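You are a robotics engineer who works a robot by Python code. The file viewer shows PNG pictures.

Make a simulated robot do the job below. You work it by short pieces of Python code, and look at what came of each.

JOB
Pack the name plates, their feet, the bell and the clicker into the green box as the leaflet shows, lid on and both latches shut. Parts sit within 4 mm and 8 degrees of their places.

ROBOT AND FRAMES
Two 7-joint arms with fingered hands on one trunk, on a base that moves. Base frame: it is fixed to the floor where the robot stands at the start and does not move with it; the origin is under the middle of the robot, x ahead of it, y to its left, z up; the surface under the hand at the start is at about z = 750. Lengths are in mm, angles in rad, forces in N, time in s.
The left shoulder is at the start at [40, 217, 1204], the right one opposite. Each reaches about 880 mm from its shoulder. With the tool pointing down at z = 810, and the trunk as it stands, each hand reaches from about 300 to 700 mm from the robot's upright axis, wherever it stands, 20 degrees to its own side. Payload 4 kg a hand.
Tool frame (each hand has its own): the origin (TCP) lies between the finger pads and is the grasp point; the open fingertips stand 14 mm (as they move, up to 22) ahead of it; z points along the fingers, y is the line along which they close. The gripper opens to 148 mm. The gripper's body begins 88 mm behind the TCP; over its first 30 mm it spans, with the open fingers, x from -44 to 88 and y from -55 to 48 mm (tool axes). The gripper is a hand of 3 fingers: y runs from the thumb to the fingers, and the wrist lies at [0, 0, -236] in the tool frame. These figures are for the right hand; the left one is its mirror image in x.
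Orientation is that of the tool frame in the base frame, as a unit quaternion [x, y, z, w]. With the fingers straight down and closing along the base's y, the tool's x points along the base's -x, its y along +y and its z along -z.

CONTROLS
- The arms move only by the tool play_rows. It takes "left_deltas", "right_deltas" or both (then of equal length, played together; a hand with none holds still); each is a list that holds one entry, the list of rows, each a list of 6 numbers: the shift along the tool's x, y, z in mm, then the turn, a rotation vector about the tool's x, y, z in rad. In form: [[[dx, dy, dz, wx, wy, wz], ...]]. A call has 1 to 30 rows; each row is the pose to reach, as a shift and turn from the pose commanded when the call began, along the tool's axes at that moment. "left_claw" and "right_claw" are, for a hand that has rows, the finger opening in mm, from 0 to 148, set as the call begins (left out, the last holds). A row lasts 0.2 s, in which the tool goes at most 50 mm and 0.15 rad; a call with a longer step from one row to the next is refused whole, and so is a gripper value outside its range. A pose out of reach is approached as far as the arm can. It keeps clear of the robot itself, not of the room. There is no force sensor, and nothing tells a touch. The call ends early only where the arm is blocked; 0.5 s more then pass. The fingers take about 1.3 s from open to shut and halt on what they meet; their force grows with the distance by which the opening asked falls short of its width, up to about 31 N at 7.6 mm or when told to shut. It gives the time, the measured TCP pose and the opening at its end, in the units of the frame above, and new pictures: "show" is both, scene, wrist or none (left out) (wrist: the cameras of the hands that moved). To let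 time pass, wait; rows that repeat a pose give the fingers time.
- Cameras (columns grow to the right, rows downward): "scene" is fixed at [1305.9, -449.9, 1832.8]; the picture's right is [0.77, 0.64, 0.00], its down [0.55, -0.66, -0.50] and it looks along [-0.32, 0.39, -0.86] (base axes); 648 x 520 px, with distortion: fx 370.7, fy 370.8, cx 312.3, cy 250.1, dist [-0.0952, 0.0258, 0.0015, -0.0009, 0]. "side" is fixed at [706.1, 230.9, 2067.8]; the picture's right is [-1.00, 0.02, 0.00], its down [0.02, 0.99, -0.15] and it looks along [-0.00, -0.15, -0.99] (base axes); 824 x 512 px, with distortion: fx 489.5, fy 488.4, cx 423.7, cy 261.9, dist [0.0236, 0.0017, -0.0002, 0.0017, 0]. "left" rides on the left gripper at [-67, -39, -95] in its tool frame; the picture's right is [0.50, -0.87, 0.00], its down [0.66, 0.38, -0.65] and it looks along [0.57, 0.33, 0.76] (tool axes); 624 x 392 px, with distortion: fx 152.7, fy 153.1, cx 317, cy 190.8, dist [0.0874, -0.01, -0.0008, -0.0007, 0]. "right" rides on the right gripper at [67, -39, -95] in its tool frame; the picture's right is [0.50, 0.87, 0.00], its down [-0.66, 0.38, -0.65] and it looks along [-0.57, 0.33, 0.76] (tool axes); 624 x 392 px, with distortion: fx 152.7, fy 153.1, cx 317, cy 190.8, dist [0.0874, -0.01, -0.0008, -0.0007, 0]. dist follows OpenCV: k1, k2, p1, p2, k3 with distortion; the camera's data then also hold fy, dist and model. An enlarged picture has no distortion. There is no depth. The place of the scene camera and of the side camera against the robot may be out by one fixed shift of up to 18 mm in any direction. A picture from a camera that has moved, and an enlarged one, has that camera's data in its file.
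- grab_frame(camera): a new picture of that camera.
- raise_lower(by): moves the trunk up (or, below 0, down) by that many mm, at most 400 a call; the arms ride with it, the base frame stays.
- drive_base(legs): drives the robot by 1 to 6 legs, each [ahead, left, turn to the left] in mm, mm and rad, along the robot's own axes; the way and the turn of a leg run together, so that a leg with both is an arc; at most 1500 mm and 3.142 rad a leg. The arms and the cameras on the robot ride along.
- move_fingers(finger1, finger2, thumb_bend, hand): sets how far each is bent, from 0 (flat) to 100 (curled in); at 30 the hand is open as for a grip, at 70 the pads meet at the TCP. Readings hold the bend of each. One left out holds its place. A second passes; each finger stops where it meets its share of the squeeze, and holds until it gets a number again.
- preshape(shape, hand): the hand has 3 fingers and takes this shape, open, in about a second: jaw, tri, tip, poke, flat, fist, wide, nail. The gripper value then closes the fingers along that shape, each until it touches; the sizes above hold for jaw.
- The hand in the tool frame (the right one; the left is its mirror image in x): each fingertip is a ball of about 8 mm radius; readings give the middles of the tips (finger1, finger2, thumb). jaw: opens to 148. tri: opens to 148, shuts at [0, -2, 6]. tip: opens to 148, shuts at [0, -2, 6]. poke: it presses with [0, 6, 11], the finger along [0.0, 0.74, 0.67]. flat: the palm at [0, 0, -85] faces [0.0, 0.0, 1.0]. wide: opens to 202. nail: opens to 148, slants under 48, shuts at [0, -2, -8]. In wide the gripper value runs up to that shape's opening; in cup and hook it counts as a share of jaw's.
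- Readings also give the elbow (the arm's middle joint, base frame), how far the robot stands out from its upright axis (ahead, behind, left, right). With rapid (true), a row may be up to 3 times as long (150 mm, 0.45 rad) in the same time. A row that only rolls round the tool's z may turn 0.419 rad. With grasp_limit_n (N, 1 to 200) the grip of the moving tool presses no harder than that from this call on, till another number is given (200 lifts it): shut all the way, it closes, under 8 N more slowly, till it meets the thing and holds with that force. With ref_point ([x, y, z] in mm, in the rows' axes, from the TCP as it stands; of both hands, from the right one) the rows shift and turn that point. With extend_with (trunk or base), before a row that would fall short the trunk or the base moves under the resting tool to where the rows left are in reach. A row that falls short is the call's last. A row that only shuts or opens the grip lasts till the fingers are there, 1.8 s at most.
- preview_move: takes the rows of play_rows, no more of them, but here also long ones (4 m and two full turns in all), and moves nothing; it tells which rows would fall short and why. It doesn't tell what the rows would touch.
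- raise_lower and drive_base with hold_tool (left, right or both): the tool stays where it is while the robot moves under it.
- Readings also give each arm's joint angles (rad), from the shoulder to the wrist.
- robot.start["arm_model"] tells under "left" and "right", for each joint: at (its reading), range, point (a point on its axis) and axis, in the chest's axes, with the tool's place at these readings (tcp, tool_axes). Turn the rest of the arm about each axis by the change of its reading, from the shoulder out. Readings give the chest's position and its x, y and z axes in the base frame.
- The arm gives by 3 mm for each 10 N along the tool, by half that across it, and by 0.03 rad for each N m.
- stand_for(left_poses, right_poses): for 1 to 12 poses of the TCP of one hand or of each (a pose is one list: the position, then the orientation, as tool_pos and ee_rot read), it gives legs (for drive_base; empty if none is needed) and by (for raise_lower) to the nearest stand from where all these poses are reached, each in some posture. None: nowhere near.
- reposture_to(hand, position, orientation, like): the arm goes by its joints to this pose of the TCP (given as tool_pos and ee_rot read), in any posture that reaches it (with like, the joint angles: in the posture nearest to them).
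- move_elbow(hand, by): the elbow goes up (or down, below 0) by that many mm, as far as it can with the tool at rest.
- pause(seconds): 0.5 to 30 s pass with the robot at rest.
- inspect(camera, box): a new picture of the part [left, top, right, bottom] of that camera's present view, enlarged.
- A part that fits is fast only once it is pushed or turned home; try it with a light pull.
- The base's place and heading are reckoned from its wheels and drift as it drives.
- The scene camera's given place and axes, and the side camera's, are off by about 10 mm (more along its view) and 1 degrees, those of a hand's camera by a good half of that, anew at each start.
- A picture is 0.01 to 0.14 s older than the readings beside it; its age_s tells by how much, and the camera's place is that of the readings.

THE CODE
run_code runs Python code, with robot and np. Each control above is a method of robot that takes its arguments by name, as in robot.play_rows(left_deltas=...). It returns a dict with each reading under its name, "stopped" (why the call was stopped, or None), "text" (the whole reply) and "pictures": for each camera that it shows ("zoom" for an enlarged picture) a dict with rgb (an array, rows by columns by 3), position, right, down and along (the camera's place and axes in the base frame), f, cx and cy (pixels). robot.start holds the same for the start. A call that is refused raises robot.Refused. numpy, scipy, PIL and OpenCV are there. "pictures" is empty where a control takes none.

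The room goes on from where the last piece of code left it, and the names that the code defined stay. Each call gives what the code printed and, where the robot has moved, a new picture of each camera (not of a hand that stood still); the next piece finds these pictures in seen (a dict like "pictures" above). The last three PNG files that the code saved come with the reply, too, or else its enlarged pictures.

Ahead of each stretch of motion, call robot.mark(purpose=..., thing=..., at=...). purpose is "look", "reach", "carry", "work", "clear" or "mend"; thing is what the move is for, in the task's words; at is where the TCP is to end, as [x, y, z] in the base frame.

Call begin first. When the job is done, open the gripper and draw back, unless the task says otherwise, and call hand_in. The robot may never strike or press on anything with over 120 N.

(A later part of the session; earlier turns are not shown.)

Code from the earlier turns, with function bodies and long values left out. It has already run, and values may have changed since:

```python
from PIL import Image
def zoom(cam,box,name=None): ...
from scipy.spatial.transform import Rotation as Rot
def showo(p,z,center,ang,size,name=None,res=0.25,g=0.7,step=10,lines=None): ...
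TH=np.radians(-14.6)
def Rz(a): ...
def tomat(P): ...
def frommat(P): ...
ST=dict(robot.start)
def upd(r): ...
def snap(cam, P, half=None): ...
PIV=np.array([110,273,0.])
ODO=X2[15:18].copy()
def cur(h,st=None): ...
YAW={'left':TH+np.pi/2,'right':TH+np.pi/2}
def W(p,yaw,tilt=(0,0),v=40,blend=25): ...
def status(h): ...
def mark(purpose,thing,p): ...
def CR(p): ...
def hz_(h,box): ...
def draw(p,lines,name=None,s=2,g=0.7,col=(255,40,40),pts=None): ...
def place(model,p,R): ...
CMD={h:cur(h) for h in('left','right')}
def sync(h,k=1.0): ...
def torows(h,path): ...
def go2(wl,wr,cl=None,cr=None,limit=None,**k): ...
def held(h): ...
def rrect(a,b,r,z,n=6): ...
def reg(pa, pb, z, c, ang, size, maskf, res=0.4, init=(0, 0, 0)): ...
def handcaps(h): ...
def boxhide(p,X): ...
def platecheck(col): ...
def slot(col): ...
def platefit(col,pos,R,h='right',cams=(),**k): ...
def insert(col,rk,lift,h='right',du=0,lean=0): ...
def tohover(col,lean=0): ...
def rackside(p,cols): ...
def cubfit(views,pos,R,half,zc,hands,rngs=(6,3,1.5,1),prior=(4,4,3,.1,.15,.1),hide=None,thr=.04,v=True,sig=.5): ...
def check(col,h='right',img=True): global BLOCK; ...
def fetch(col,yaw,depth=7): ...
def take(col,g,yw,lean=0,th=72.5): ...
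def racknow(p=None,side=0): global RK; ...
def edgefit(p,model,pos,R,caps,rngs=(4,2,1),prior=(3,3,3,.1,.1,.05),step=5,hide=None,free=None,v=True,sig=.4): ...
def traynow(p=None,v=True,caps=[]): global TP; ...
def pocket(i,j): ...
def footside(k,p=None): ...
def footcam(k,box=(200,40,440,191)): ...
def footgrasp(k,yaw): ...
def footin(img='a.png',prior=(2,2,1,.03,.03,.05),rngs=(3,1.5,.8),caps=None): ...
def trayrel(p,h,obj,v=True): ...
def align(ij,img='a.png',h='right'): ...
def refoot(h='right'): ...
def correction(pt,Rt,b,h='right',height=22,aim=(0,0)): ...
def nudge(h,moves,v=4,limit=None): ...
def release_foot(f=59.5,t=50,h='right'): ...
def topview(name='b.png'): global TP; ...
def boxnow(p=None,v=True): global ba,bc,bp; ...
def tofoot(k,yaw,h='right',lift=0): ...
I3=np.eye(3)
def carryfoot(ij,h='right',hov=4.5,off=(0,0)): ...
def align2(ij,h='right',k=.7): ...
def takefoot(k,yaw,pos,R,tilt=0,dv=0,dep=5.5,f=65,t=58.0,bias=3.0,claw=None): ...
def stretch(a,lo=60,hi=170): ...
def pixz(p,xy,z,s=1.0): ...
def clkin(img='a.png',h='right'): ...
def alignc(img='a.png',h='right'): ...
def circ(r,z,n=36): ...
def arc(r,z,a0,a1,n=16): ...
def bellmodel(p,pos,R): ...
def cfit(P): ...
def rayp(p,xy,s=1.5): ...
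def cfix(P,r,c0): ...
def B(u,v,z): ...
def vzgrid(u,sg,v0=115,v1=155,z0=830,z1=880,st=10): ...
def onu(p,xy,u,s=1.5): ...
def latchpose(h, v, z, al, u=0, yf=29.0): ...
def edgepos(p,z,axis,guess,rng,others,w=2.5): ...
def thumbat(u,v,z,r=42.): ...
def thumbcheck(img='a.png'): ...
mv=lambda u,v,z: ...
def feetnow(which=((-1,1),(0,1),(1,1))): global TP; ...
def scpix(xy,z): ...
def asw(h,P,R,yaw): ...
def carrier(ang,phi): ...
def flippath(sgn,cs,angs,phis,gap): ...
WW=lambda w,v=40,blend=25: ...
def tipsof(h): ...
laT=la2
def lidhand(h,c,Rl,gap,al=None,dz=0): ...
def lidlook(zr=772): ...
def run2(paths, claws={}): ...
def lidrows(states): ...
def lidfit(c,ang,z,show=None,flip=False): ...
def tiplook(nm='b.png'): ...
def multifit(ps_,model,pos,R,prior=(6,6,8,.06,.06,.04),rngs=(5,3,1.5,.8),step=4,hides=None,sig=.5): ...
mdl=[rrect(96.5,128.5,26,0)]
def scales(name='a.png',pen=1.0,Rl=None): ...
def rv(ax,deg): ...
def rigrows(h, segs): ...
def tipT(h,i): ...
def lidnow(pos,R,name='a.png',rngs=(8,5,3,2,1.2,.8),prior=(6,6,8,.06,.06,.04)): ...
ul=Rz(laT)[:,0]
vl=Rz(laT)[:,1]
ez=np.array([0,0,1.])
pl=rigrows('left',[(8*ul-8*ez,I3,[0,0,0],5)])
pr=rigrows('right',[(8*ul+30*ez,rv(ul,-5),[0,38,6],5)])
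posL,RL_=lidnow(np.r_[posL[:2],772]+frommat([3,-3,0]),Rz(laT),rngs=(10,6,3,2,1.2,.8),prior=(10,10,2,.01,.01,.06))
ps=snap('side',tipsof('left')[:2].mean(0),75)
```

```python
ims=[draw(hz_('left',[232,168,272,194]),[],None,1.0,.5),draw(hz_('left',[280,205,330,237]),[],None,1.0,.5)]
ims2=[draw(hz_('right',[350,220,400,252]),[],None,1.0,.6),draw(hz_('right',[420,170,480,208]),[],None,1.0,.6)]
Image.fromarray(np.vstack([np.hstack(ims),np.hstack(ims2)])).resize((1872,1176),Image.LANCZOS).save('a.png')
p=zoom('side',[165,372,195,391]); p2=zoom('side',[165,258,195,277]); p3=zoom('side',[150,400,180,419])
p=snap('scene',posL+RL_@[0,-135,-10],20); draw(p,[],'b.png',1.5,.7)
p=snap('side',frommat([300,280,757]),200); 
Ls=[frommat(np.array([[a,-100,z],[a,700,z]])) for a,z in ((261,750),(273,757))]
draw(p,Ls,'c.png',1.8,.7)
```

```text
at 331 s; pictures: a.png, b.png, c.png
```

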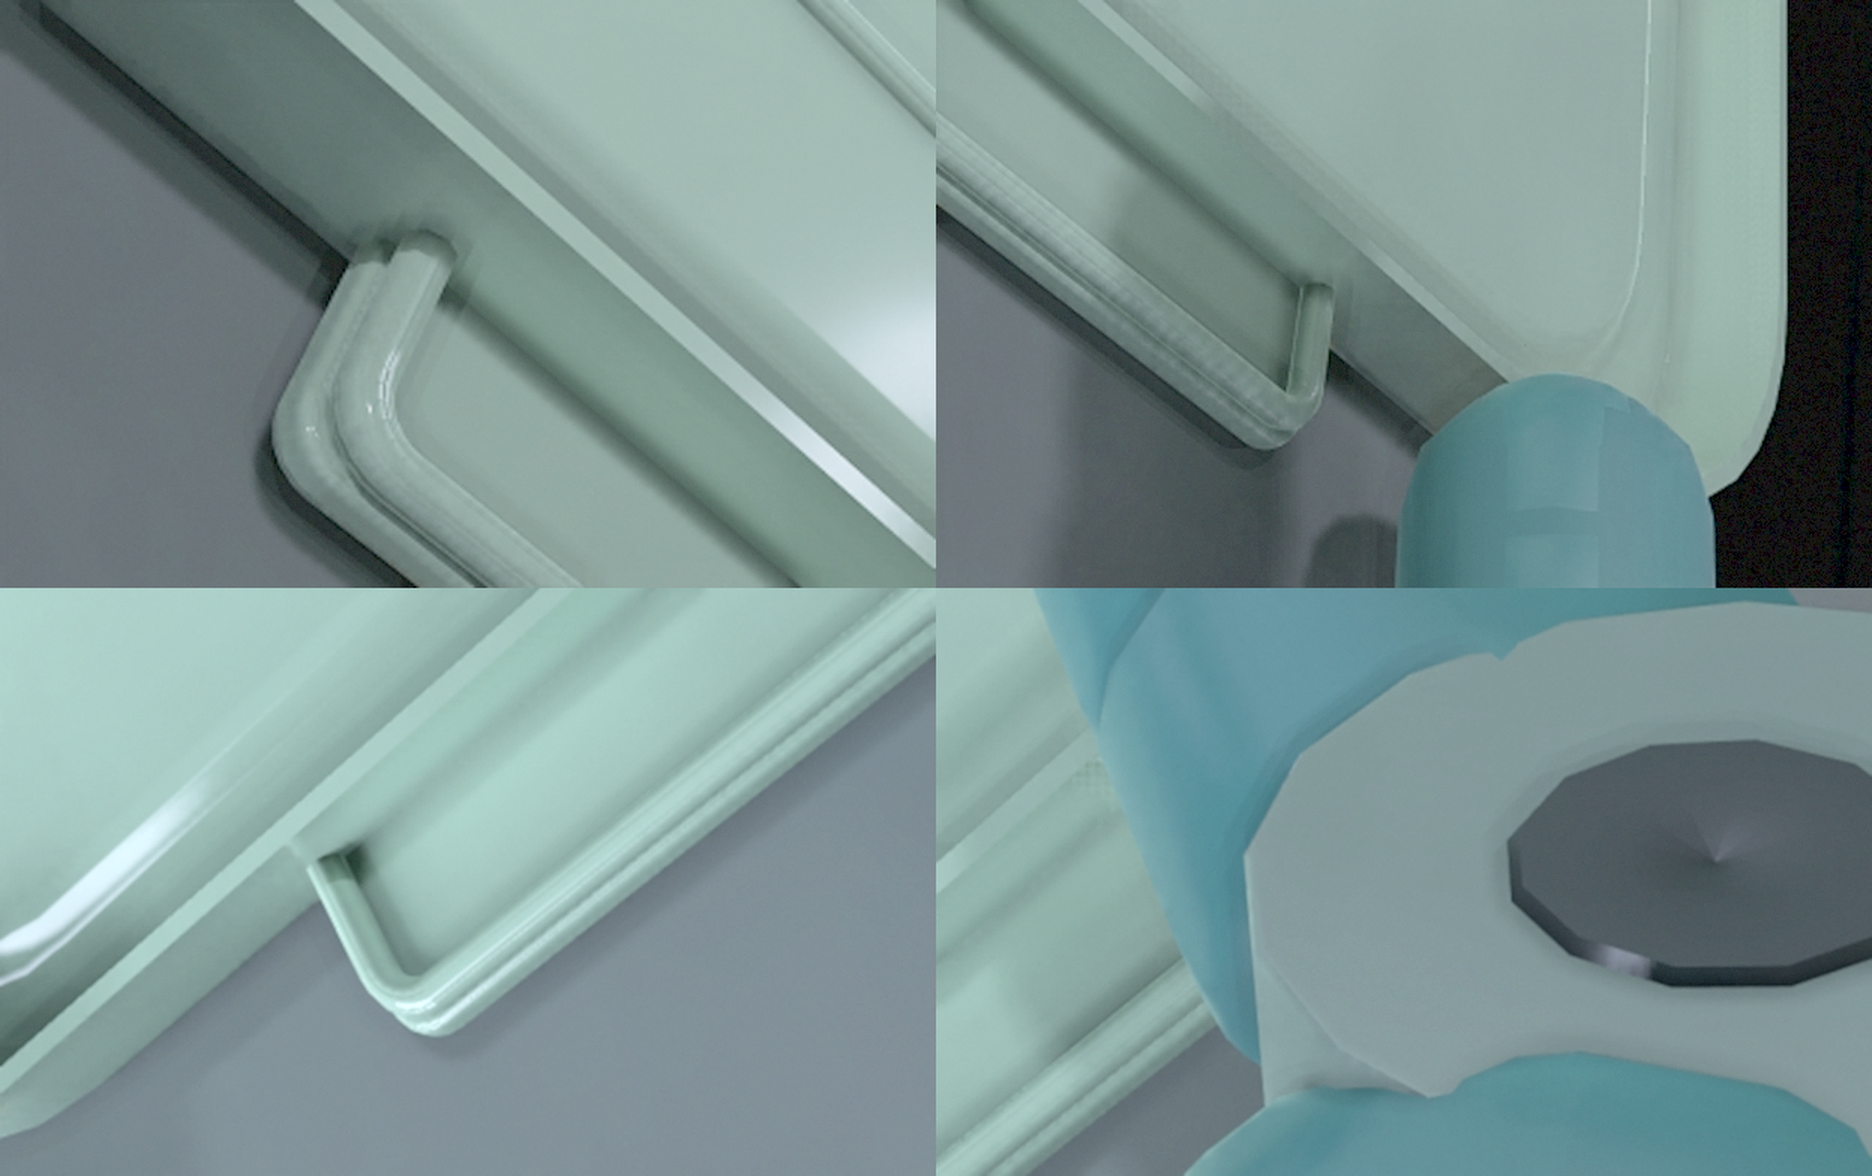

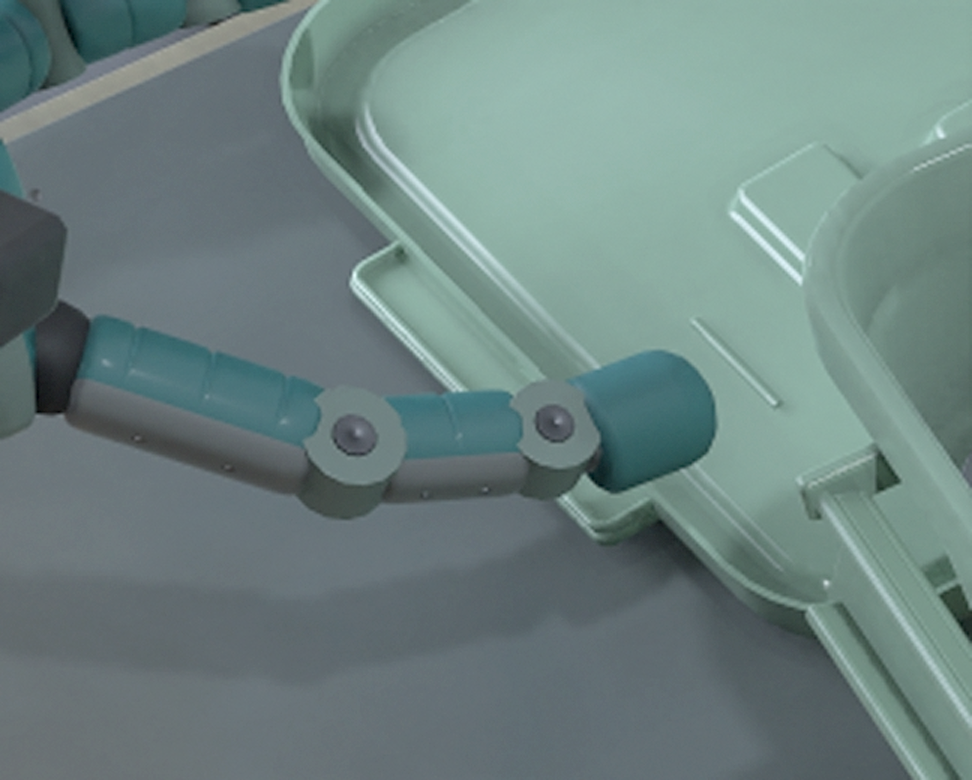

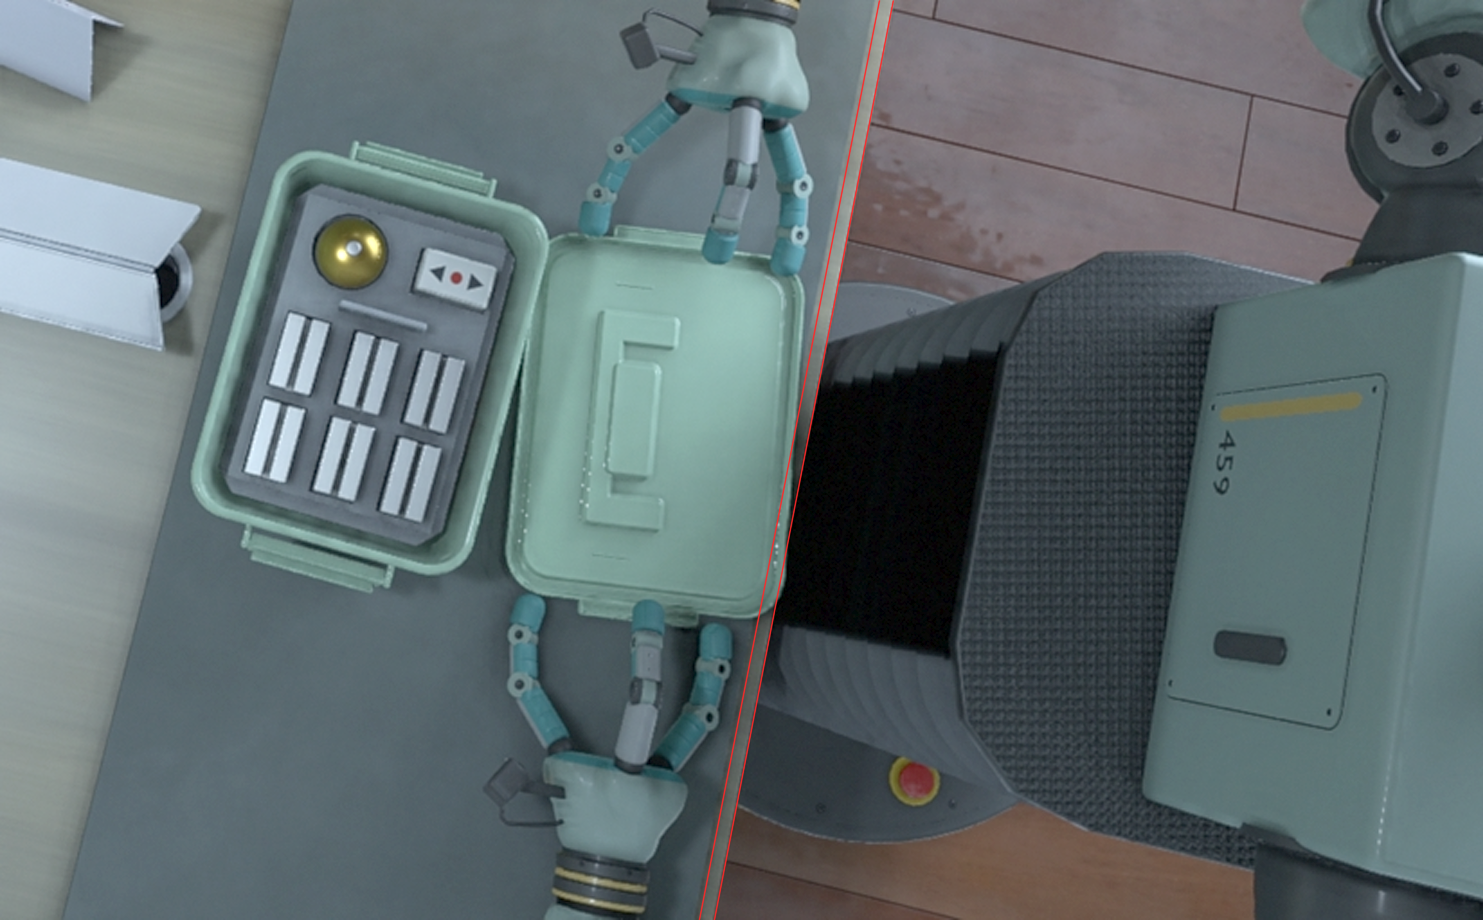

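```python
pf=zoom('scene',[0,60,240,252]); pf['cam']='scene'; draw(pf,[frommat(np.array([[a,-800,0],[a,900,0]])) for a in (-400,-600,-800,-1000)],'a.png',1.5,.5)
lc,la=lidfit(posL,TH+np.radians(6.9),772,'b.png')
m=robot.start['arm_model']['left']; print(m['range'])
```

```text
edges 149 med 0.45
lid from above [372.  269.3 772. ] 6.99
[[-1.15192, 2.96706], [-0.40143, 2.56563], [-2.56563, 2.56563], [0.03491, 2.51327], [-2.86234, 2.86234], [-2.86234, 2.86234], [-3.00197, 3.00197]]
at 331 s; pictures: a.png, b.png
```

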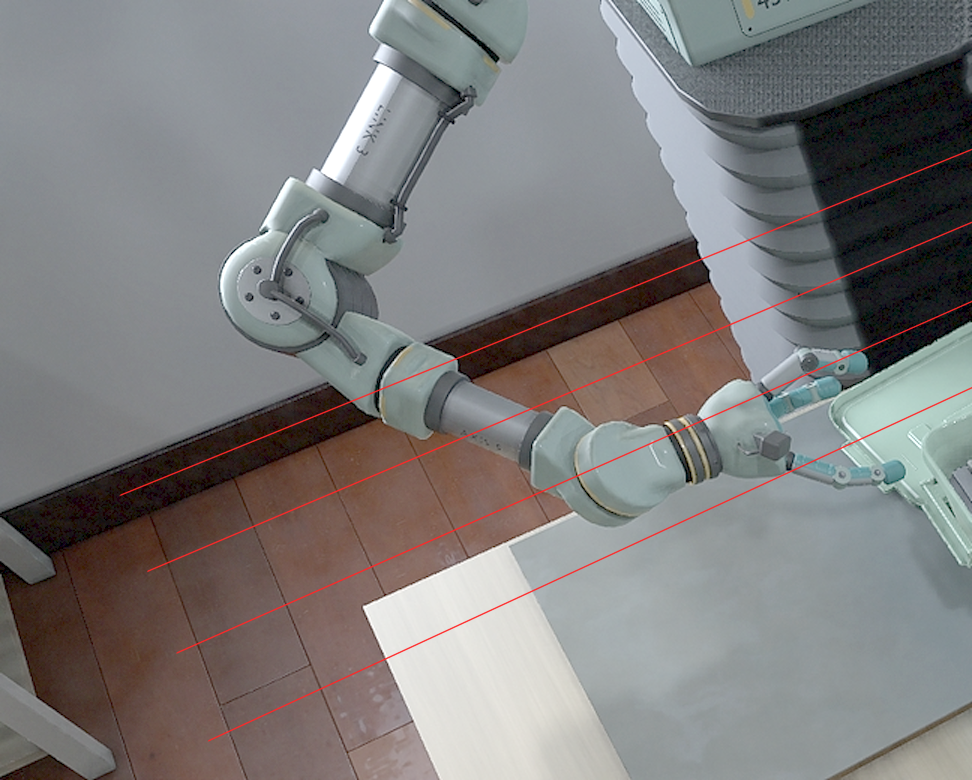

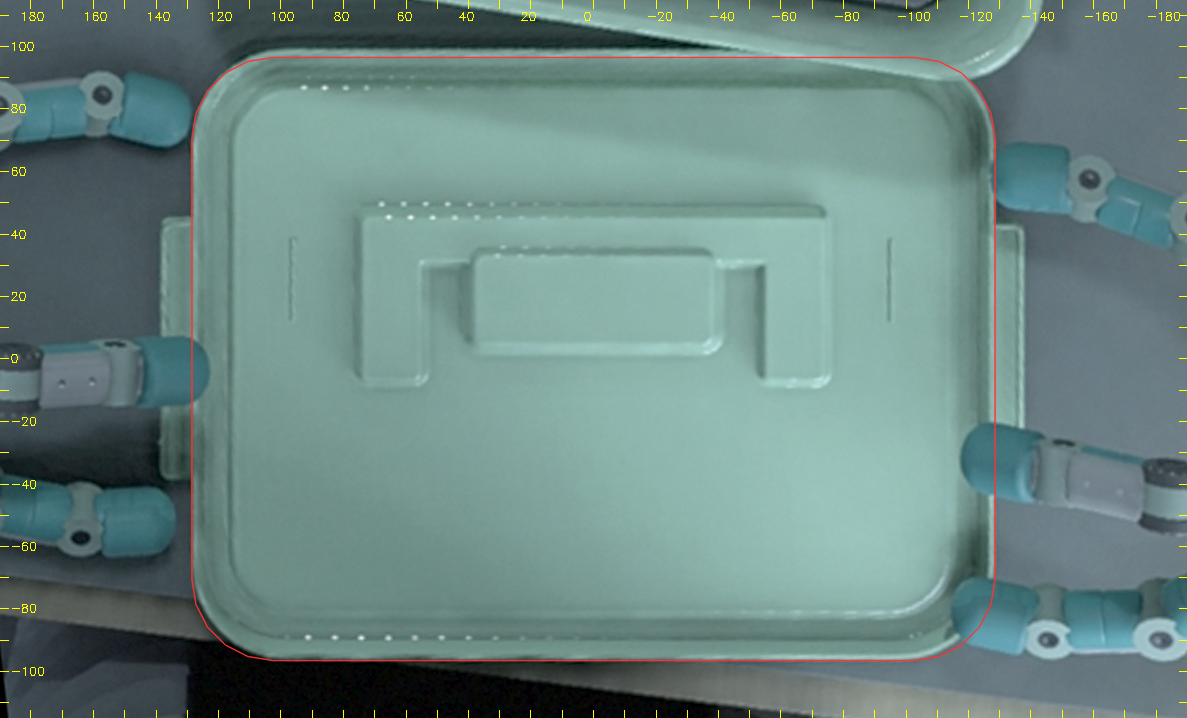

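```python
def sidehand(h,ang,al,roll=0):
    # tool pointing along the lid's long axis from its end, fingers below; roll>0 lowers the far side
    al=np.radians(al); sg=1 if h=='left' else -1
    z=np.array([0,-sg*np.sin(al),-np.cos(al)]); y=np.array([0,sg*np.cos(al),-np.sin(al)])
    return Rz(ang)@rv([0,1,0],roll)@np.c_[np.cross(y,z),y,z]
def prevP(h,poses,shift=(0,0,0)):
    yw=YAW[h]; ws=[]
    for P,R in poses:
        w=asw(h,np.asarray(P)+shift,R,yw); yw=w[3]; ws.append(w)
    r=robot.preview_move(**{h+'_deltas':[torows(h,np.array(ws))]}); print(r['text'][:700])
lc=frommat([375,270,772.]); la=TH+np.radians(7)
def lidat(th,L=90):
    t0=np.radians(7); t=np.radians(th); return lc+frommat([-L*(np.sin(t)-np.sin(t0)),-L*(np.cos(t0)-np.cos(t)),0]),TH+t
def hookL(th,du=0,dz=0):
    c,a=lidat(th); R=sidehand('left',a,80,10); return c+Rz(a)@[105.5+du,98,1+dz]-R@[-63,36,6],R
def stopR(th,du=0,dz=0):
    c,a=lidat(th); R=sidehand('right',la,76,-10); return c+Rz(a)@[-105.5-du,-95,-1.5+dz]-R@[-62.5,36,6],R
def clampL(c,a,u0=-20,back=0,dz=0):
    R=sidehand('left',a,90); return np.r_[c[:2],0]+Rz(a)@[u0,126.5+back,767.8+dz],R
c1,a1=lidat(48); print(tomat(c1))
for D,S in ((230,0),(230,80),(280,0),(180,120)):
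    sh=frommat([D,S,110]); print('---',D,S)
    prevP('left',[hookL(7,5,20),hookL(7),hookL(20),hookL(35),hookL(48),hookL(48,5,25),clampL(c1,a1,back=45,dz=50),clampL(c1,a1,back=40,dz=-5),clampL(c1,a1)],sh)
    prevP('right',[stopR(7,5,20),stopR(7),stopR(28),stopR(48)],sh)
```

```text
[319.1 240.9 772. ]
--- 230 0
every row is in reach
left fingertips at the last pose, as now bent (base frame): [[560.0, 219.0, 832.0], [456.0, 146.0, 841.0], [509.0, 180.0, 914.0]]
every row is in reach
right fingertips at the last pose, as now bent (base frame): [[676.0, -66.0, 903.0], [554.0, -48.0, 881.0], [604.0, -37.0, 961.0]]
--- 230 80
every row is in reach
left fingertips at the last pose, as now bent (base frame): [[581.0, 297.0, 832.0], [477.0, 223.0, 841.0], [529.0, 258.0, 914.0]]
every row is in reach
right fingertips at the last pose, as now bent (base frame): [[697.0, 12.0, 903.0], [575.0, 29.0, 881.0], [625.0, 40.0, 960.0]]
--- 280 0
every row is in reach
left fingertips at the last pose, as now bent (base frame): [[608.0, 207.0, 832.0], [505.0, 133.0, 841.0], [557.0, 168.0, 914.0]]
right hand would fall short: row 4 (row 4: the arm is stretched; short by 7.0 mm and 0.0 rad; the last pose is in reach with the trunk moved by -50.0 mm; with extend_with the robot looks for a place from which the rows are in reach)
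right fingertips at the last pose, as now bent (base frame): [[725.0, -79.0, 904.0], [602.0, -61.0, 881.0], [652.0, -50.0, 961.0]]
--- 180 120
every row is in reach
left fingertips at the last pose, as now bent (base frame): [[543.0, 348.0, 832.0], [439.0, 275.0, 841.0], [492.0, 309.0, 914.0]]
every row is in reach
right fingertips at the last pose, as now bent (base frame): [[660.0, 63.0, 903.0], [537.0, 81.0, 880.0], [587.0, 92.0, 960.0]]
at 331 s; pictures: scene, side
```

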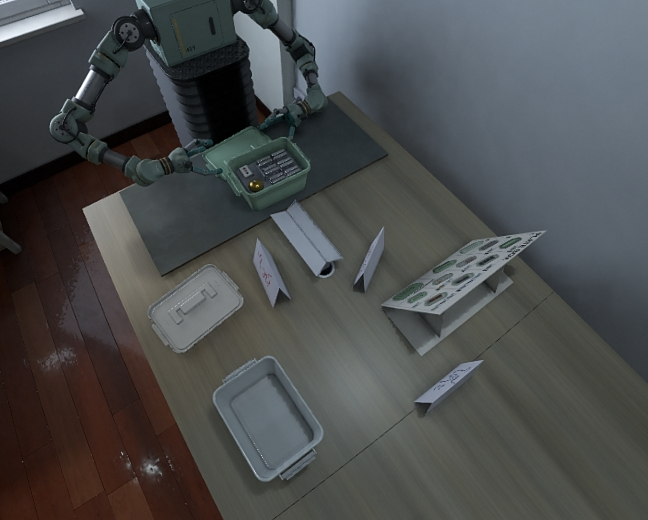

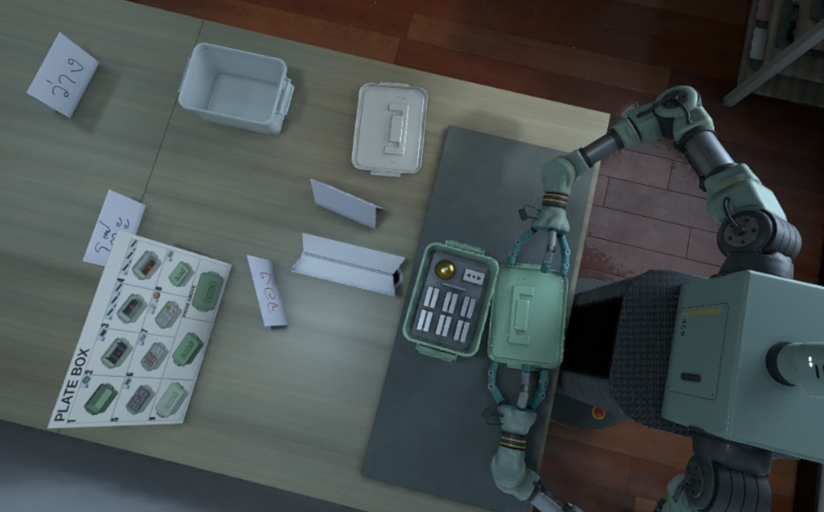

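```python
def WP(h,P,R,v=25,blend=15,yaw=None):
    w=asw(h,np.asarray(P,float),R,YAW[h] if yaw is None else yaw); return W(w[:3],w[3],w[4:],v=v,blend=blend)
PL,RLh=CMD['left']
mark('mend','lid',hookL(7,6,26)[0])
go2([WP('left',PL+24*ez+3*vl,RLh,v=12,blend=14),WP('left',*hookL(7,6,28),v=18)],[WP('right',*stopR(7,6,28),v=12)])
print(ST['left_fingertips'],ST['right_fingertips'])
r=upd(robot.raise_lower(by=-110,hold_tool='both')); print(r['text'][:200]); status('left'); status('right'); print(ST['left_elbow'],ST['right_elbow'],ST['chest position'])
```

```text
left mat [420.7 372.3 847.2] yaw 105.21 tilt [-80.01, -7.58] open 81.1 q [0.14, 0.68, -0.47, 1.83, -1.45, 1.14, -1.53] t 332.8
  rows 7 err [ 2.3 -1.4 -0.6] [-0.18, -0.25, -0.2]
right mat [328.8 173.  842.1] yaw 285.06 tilt [75.78, 5.82] open 76.3 q [0.43, 1.12, -1.15, 1.98, -0.86, 0.84, -2.27] t 332.8
  rows 7 err [-1.5  1.3 -3.1] [0.24, -0.24, -0.13]
[[-63.7, 37.4, 6.0], [63.0, 37.5, 6.0], [0.4, -35.8, 5.3]] [[60.0, 32.7, 7.2], [-63.5, 35.9, 6.3], [-0.1, -36.4, 5.8]]
t: 335.1
left_tool_pos: [500.7, 252.8, 847.6]
left_ee_rot: [-0.002, 0.764, -0.635, -0.11]
left_opening: 81.1
left_shape: fingers
left_bend: [35.0, 35.0, 55.0]
left_fingertips: [[-63.7, 37.4, 6.0], [63
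left mat [420.5 374.4 847.6] yaw 105.36 tilt [-79.94, -7.54] open 81.1 q [0.24, 0.75, -0.39, 2.1, -1.52, 1.11, -1.14] t 335.1
right mat [329.9 171.5 843.4] yaw 285.06 tilt [75.78, 5.82] open 76.3 q [0.62, 1.27, -1.13, 2.24, -0.84, 0.77, -1.99] t 335.1
[357.0, 683.5, 815.9] [94.9, -298.8, 973.1] [113.9, 272.6, 1076.9]
at 335 s; pictures: scene, right, left, side
```

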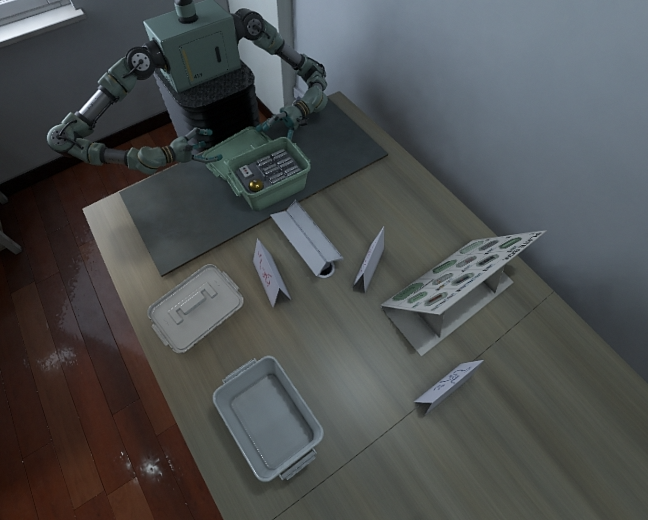

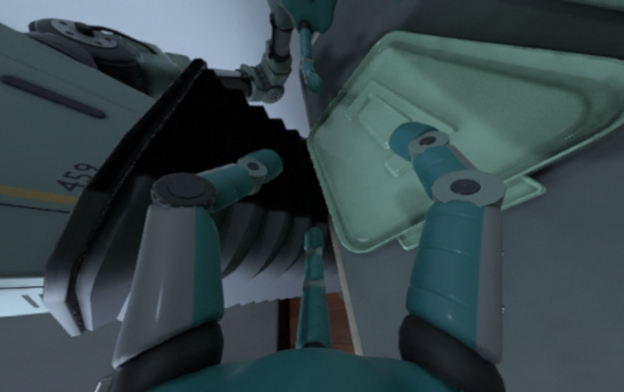

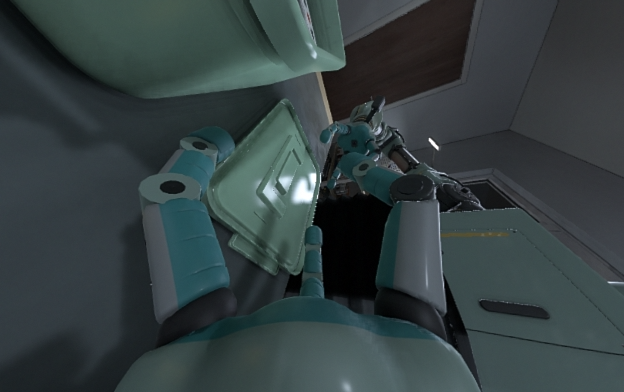

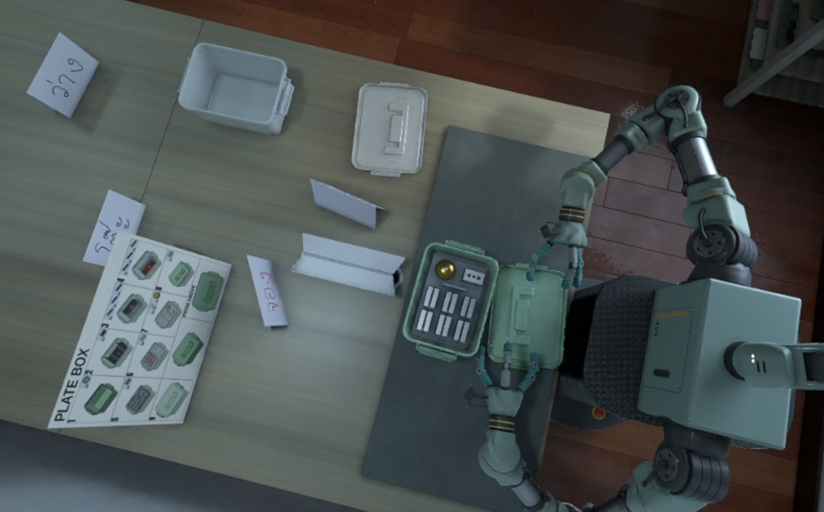

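```python
print(ST['left_fingertips'],ST['right_fingertips'],ODO,PIV)
ref={h:(snap('side',cur(h)[0]-cur(h)[1][:,2]*70,70),cur(h)) for h in ('left','right')}
mark('reach','lid',cur('left')[0])
r=upd(robot.drive_base(legs=[[-230,-60,0]],hold_tool='both')); print(r['text'][:120]); status('left'); status('right'); print(tomat(ST['left_elbow']),tomat(ST['right_elbow']),ST['chest position'],ST['robot x, y, heading'])
print(ST['left_fingertips'],ST['right_fingertips'])
```

```text
[[-63.7, 37.4, 6.0], [63.0, 37.5, 6.0], [0.4, -35.8, 5.3]] [[60.0, 32.7, 7.2], [-63.5, 35.9, 6.3], [-0.1, -36.4, 5.8]] [0.5 0.4 0. ] [110. 273.   0.]
t: 340.4
left_tool_pos: [505.4, 249.2, 846.5]
left_ee_rot: [0.0, 0.764, -0.635, -0.113]
left_opening: 81.1
left_shape: f
left mat [426.  372.1 846.5] yaw 105.06 tilt [-80.04, -6.97] open 81.1 q [0.89, 0.53, -0.63, 0.98, -1.44, 1.62, -1.78] t 340.4
right mat [334.5 171.  842.9] yaw 284.92 tilt [75.83, 5.49] open 76.3 q [1.0, 0.71, -1.15, 1.43, -1.01, 1.19, -1.98] t 340.4
[125.1 618.1 895.1] [ 104.6 -202.4  927.8] [-115.7, 272.5, 1076.8] [-121.4, 273.6, -0.261]
[[-63.7, 37.4, 6.0], [63.0, 37.5, 6.0], [0.4, -35.8, 5.3]] [[60.0, 32.7, 7.2], [-63.5, 35.9, 6.3], [-0.1, -36.4, 5.8]]
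at 340 s; pictures: scene, left, side, 719_zoom.png, 720_zoom.png
```

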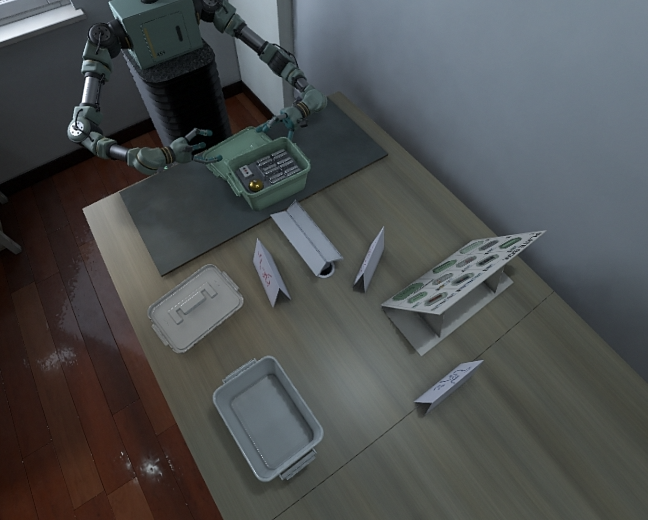

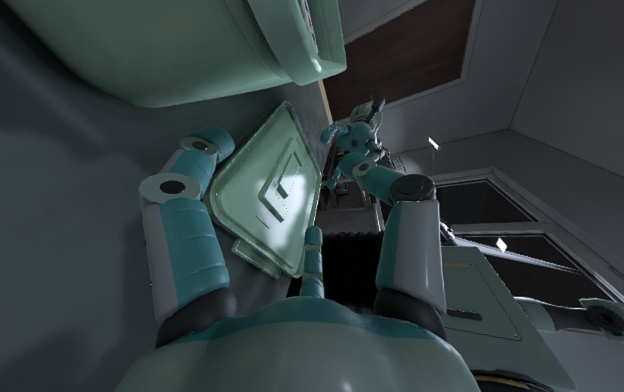

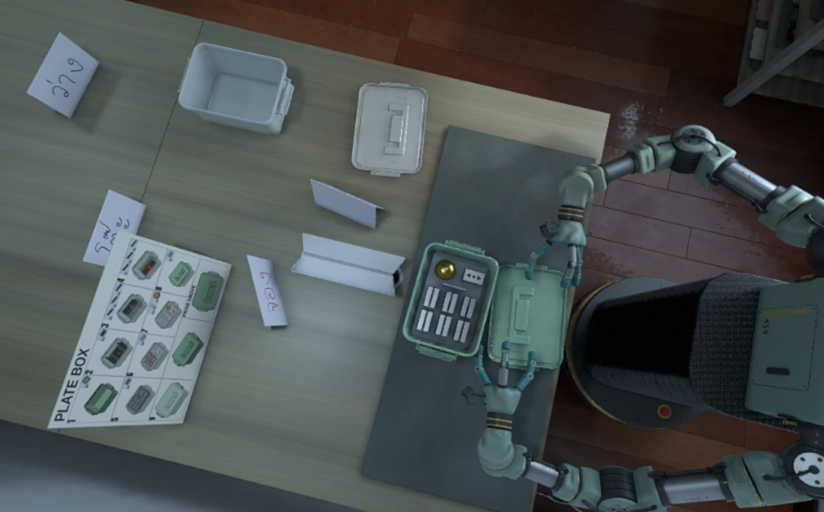

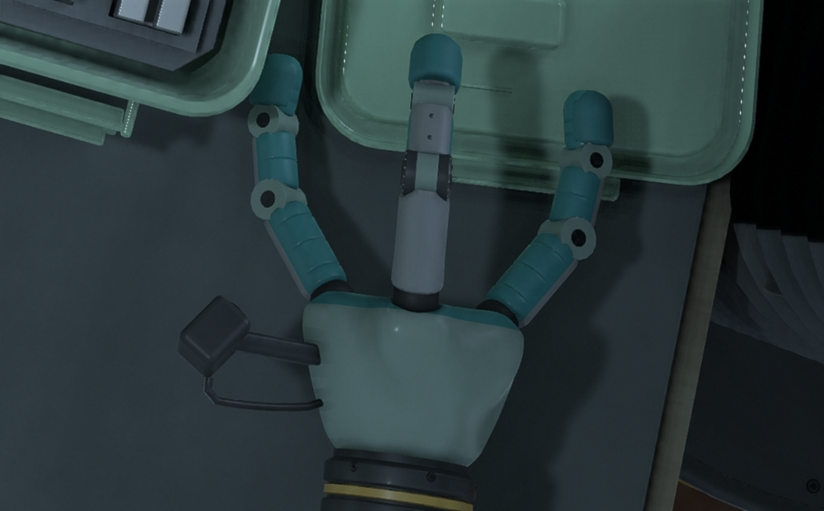

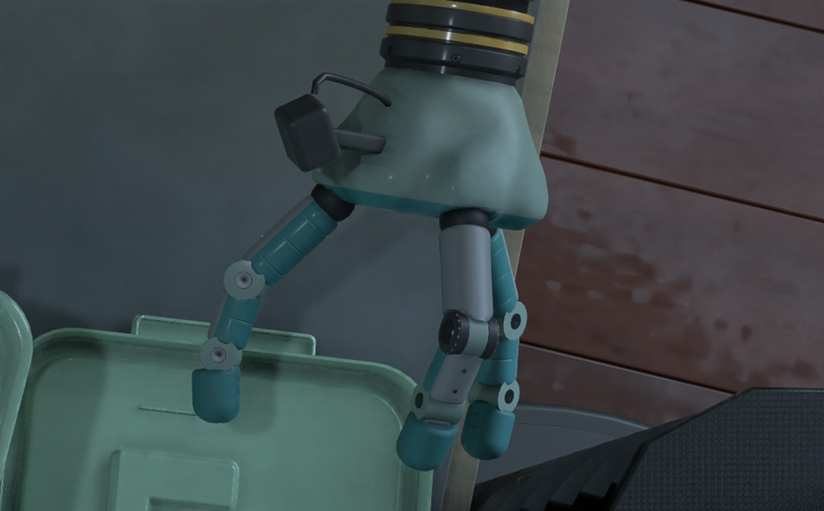

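```python
def handdrift(ref):
    out={}
    for h in ref:
        pa,(P0,R0)=ref[h]; P1,R1=cur(h); pb=snap('side',P1-R1[:,2]*70,70)
        c=P0+R0@[0,0,-110]; z=c[2]+30
        def mk(U,V):
            X=np.stack([c[0]+U,c[1]+V,np.full_like(U,z)],-1).reshape(-1,3)
            T=(X-P0)@R0
            return ((np.abs(T[:,0])<50)&(T[:,2]<-70)&(T[:,2]>-165)).reshape(U.shape)
        x,cc=reg(pa,pb,z,c,0,(150,150),mk)
        d=(P1+R1@[0,0,-110])-c
        # a change of height shifts the picture as well
        C=CR(pa)[0]; par=(c[:2]-C[:2])/(C[2]-z)*d[2]
        out[h]=(c,x[:2]-d[:2]-par); print(h,'seen',x[:2].round(1),np.degrees(x[2]).round(2),'cc',round(cc,2),'read',d.round(1),'drift',out[h][1].round(1))
    return out
dr=handdrift(ref)
```

```text
left seen [ 5.1 -3.9] -0.18 cc 0.92 read [ 5.5 -3.7 -1.2] drift [-0.6 -0.1]
right seen [ 2.2 -2.3] -0.29 cc 0.82 read [ 3.8 -1.6 -0.6] drift [-1.8 -0.8]
at 340 s; pictures: 723_zoom.png, 724_zoom.png
```

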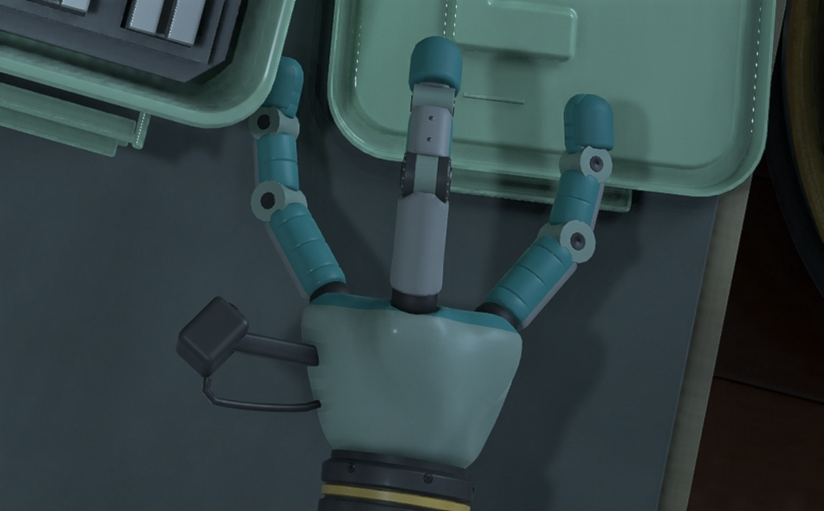

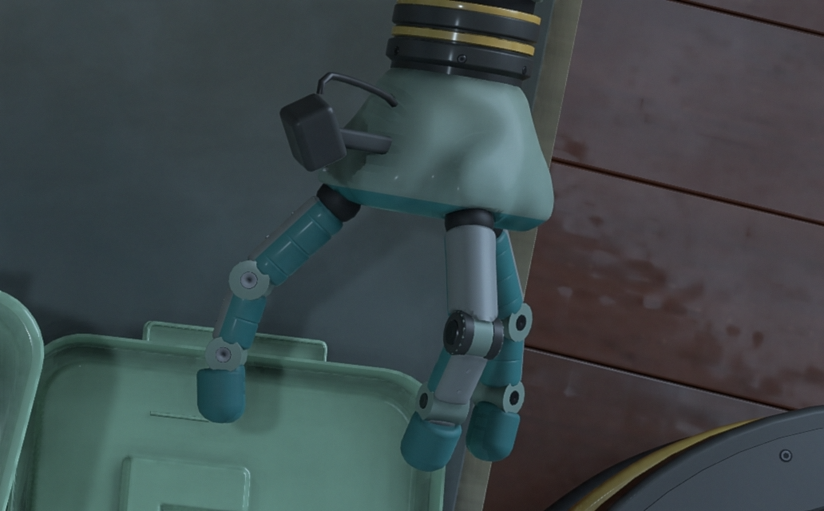

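```python
ODO=ODO+np.array([-1.2,-.4,0])
for h in ('left','right'): sync(h,1)
def rowsP(h,poses):
    yw=YAW[h]; ws=[]
    for P,R in poses:
        w=asw(h,np.asarray(P,float),R,yw); yw=w[3]; ws.append(w)
    return np.array(ws)
seq=[(7,7,20),(7,6,9),(7,5,2),(7,2.5,0),(7.5,0,0),(9.5,0,0),(13,0,0),(17,0,0),(21,0,0),(24.5,0,0),(27,0,0),(28,0,0)]
mark('work','lid',hookL(28)[0])
run2({'left':rowsP('left',[hookL(*s) for s in seq]),'right':rowsP('right',[stopR(*s) for s in seq])})
c_,a_=lidat(28); print('plan',tomat(c_)); l2,a2=lidfit(c_,a_,772,'b.png'); scales('c.png',Rl=Rz(a2)) if False else None
print({h:((tipsof(h)-l2)@Rz(a2))[:2].round(1).tolist() for h in ('left','right')})
```

```text
left tcp [341.1 367.6 820.3] err [-0.7 -2.2  0.5] [-0.1  0.1 -0. ] tips [[-63.3, 35.4, 6.2], [63.0, 37.5, 6.0]]
right tcp [349.2 136.3 816.3] err [-0.4 -0.1 -0.9] [ 0.   0.1 -0.4] tips [[60.0, 32.7, 7.2], [-63.5, 35.9, 6.3]]
plan [343.7 260.1 772. ]
edges 107 med 0.4
lid from above [345.8 257.  772. ] 26.7
{'left': [[101.5, 102.1, 1.9], [-23.2, 99.9, 22.0]], 'right': [[9.4, -132.5, 21.6], [-105.0, -92.4, -2.4]]}
at 344 s; pictures: scene, right, left, side, b.png
```

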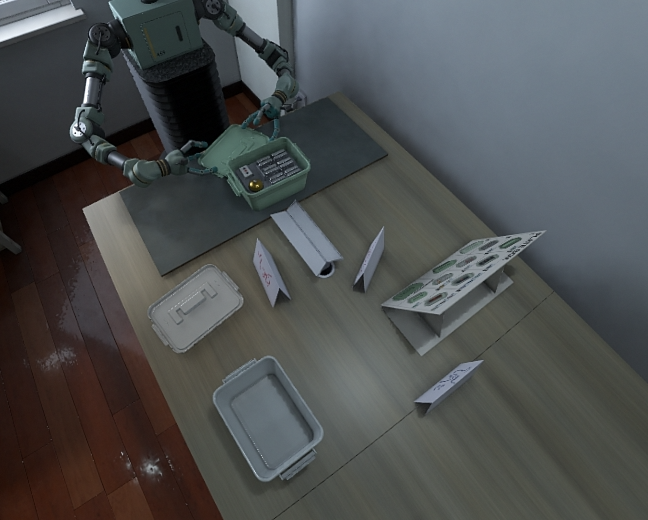

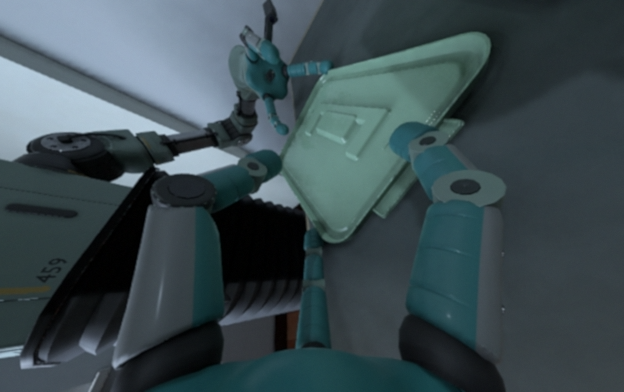

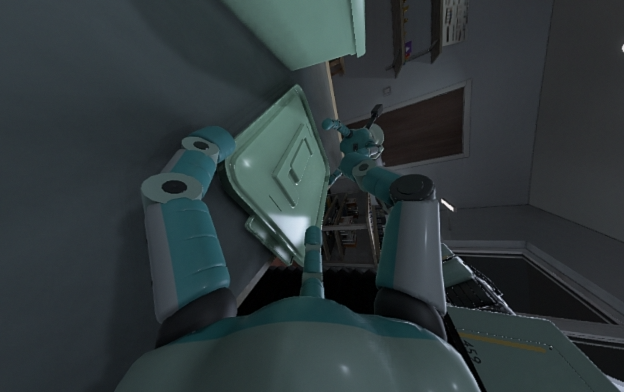

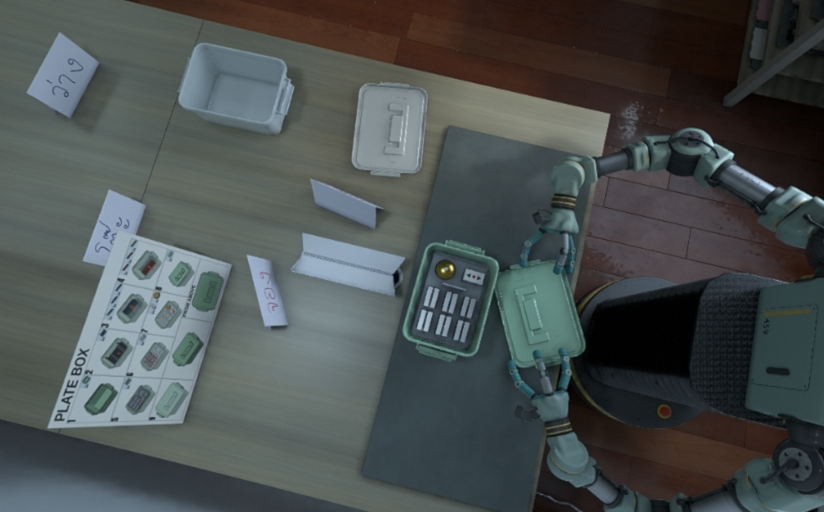

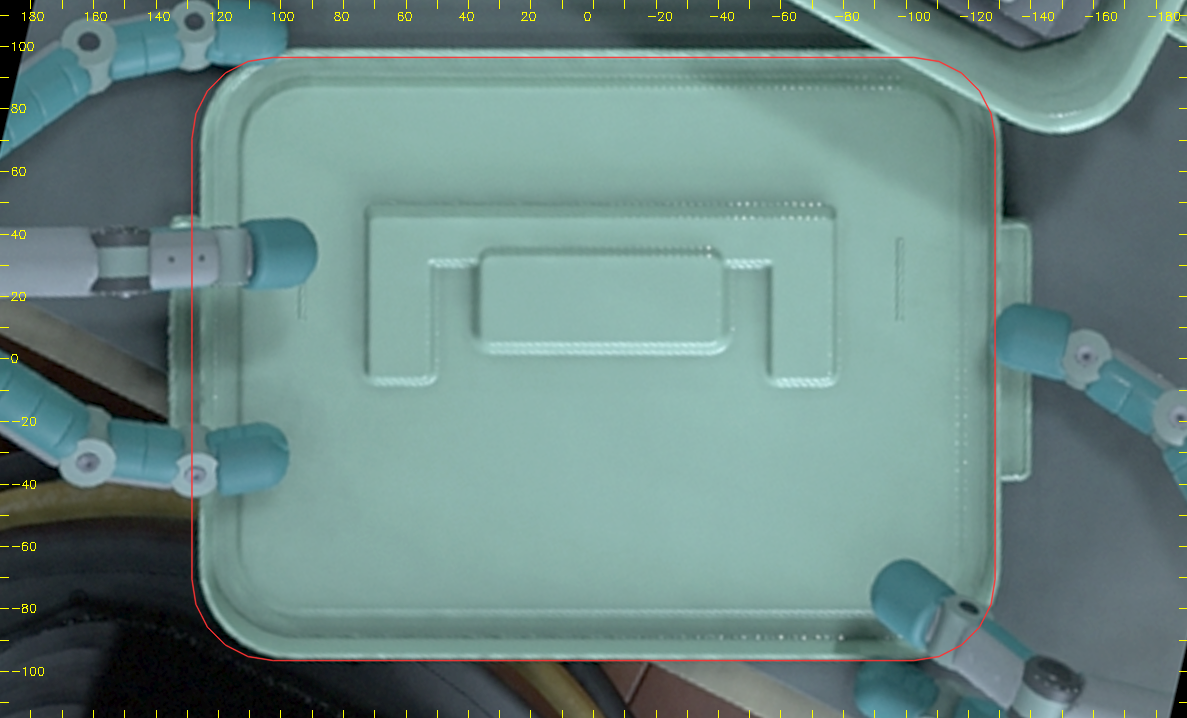

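```python
print(tomat(lidat(53)[0]))
seq=[(29.5,0,-.5),(32.5,0,-1),(36.5,0,-1),(40.5,0,-1),(44.5,0,-1),(48,0,-1),(51,0,-1),(52.5,0,-1),(53,0,-1)]
prevP('right',[stopR(53)])
mark('work','lid',hookL(53)[0])
run2({'left':rowsP('left',[hookL(*s) for s in seq]),'right':rowsP('right',[stopR(s[0]) for s in seq])})
def lidfit2(c,ang,z,show=None,model=None,half=125):
    p=snap('side',c,half)
    model=model or [rrect(96.5,128.5,26,0)]+[np.array([[-41,s*129,-10],[-41,s*138.5,-10],[41,s*138.5,-10],[41,s*129,-10.]]) for s in (1,-1)]+[np.array([[-10.5,74.5,-5],[46.5,74.5,-5],[46.5,-74.5,-5],[-10.5,-74.5,-5.]])]
    pos,R=edgefit(p,model,np.r_[c[:2],z],Rz(ang),handcaps('left')+handcaps('right'),rngs=(6,4,2.5,1.5,1),prior=(6,6,.01,.0005,.0005,.04),step=3)
    a=np.arctan2(R[1,0],R[0,0]); print('lid from above',tomat(pos),np.degrees(a-TH).round(2))
    if show: showo(p,z,pos,a,(260,400),show,res=.32,lines=[m[:,:2] for m in model])
    return pos,a
c_,a_=lidat(53); l2,a2=lidfit2(c_+frommat([5,-3,0]),a_-.02,772,'b.png')
print({h:((tipsof(h)-l2)@Rz(a2))[:2].round(1).tolist() for h in ('left','right')}); print(tomat(ST['left_elbow']))
```

```text
[314.1 234.8 772. ]
every row is in reach
right fingertips at the last pose, as now bent (base frame): [[457.0, -11.0, 795.0], [337.0, 4.0, 771.0], [389.0, 15.0, 851.0]]
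left tcp [265.6 331.6 819.9] err [-0.5 -1.8  1.1] [ 0.  -0.4 -0.2] tips [[-63.2, 37.3, 6.0], [63.0, 37.5, 6.0]]
right tcp [380.1 101.  816.7] err [-0.8 -2.  -0.5] [ 0.3  0.1 -0.5] tips [[60.0, 32.7, 7.2], [-64.4, 35.8, 5.6]]
edges 178 med 0.53
lid from above [317.2 235.2 772. ] 50.04
{'left': [[96.5, 104.4, -0.0], [-27.7, 98.6, 21.2]], 'right': [[-16.0, -179.7, 22.1], [-106.0, -97.3, -2.0]]}
[-136.5  603.1  741.3]
at 346 s; pictures: scene, right, left, side, b.png
```

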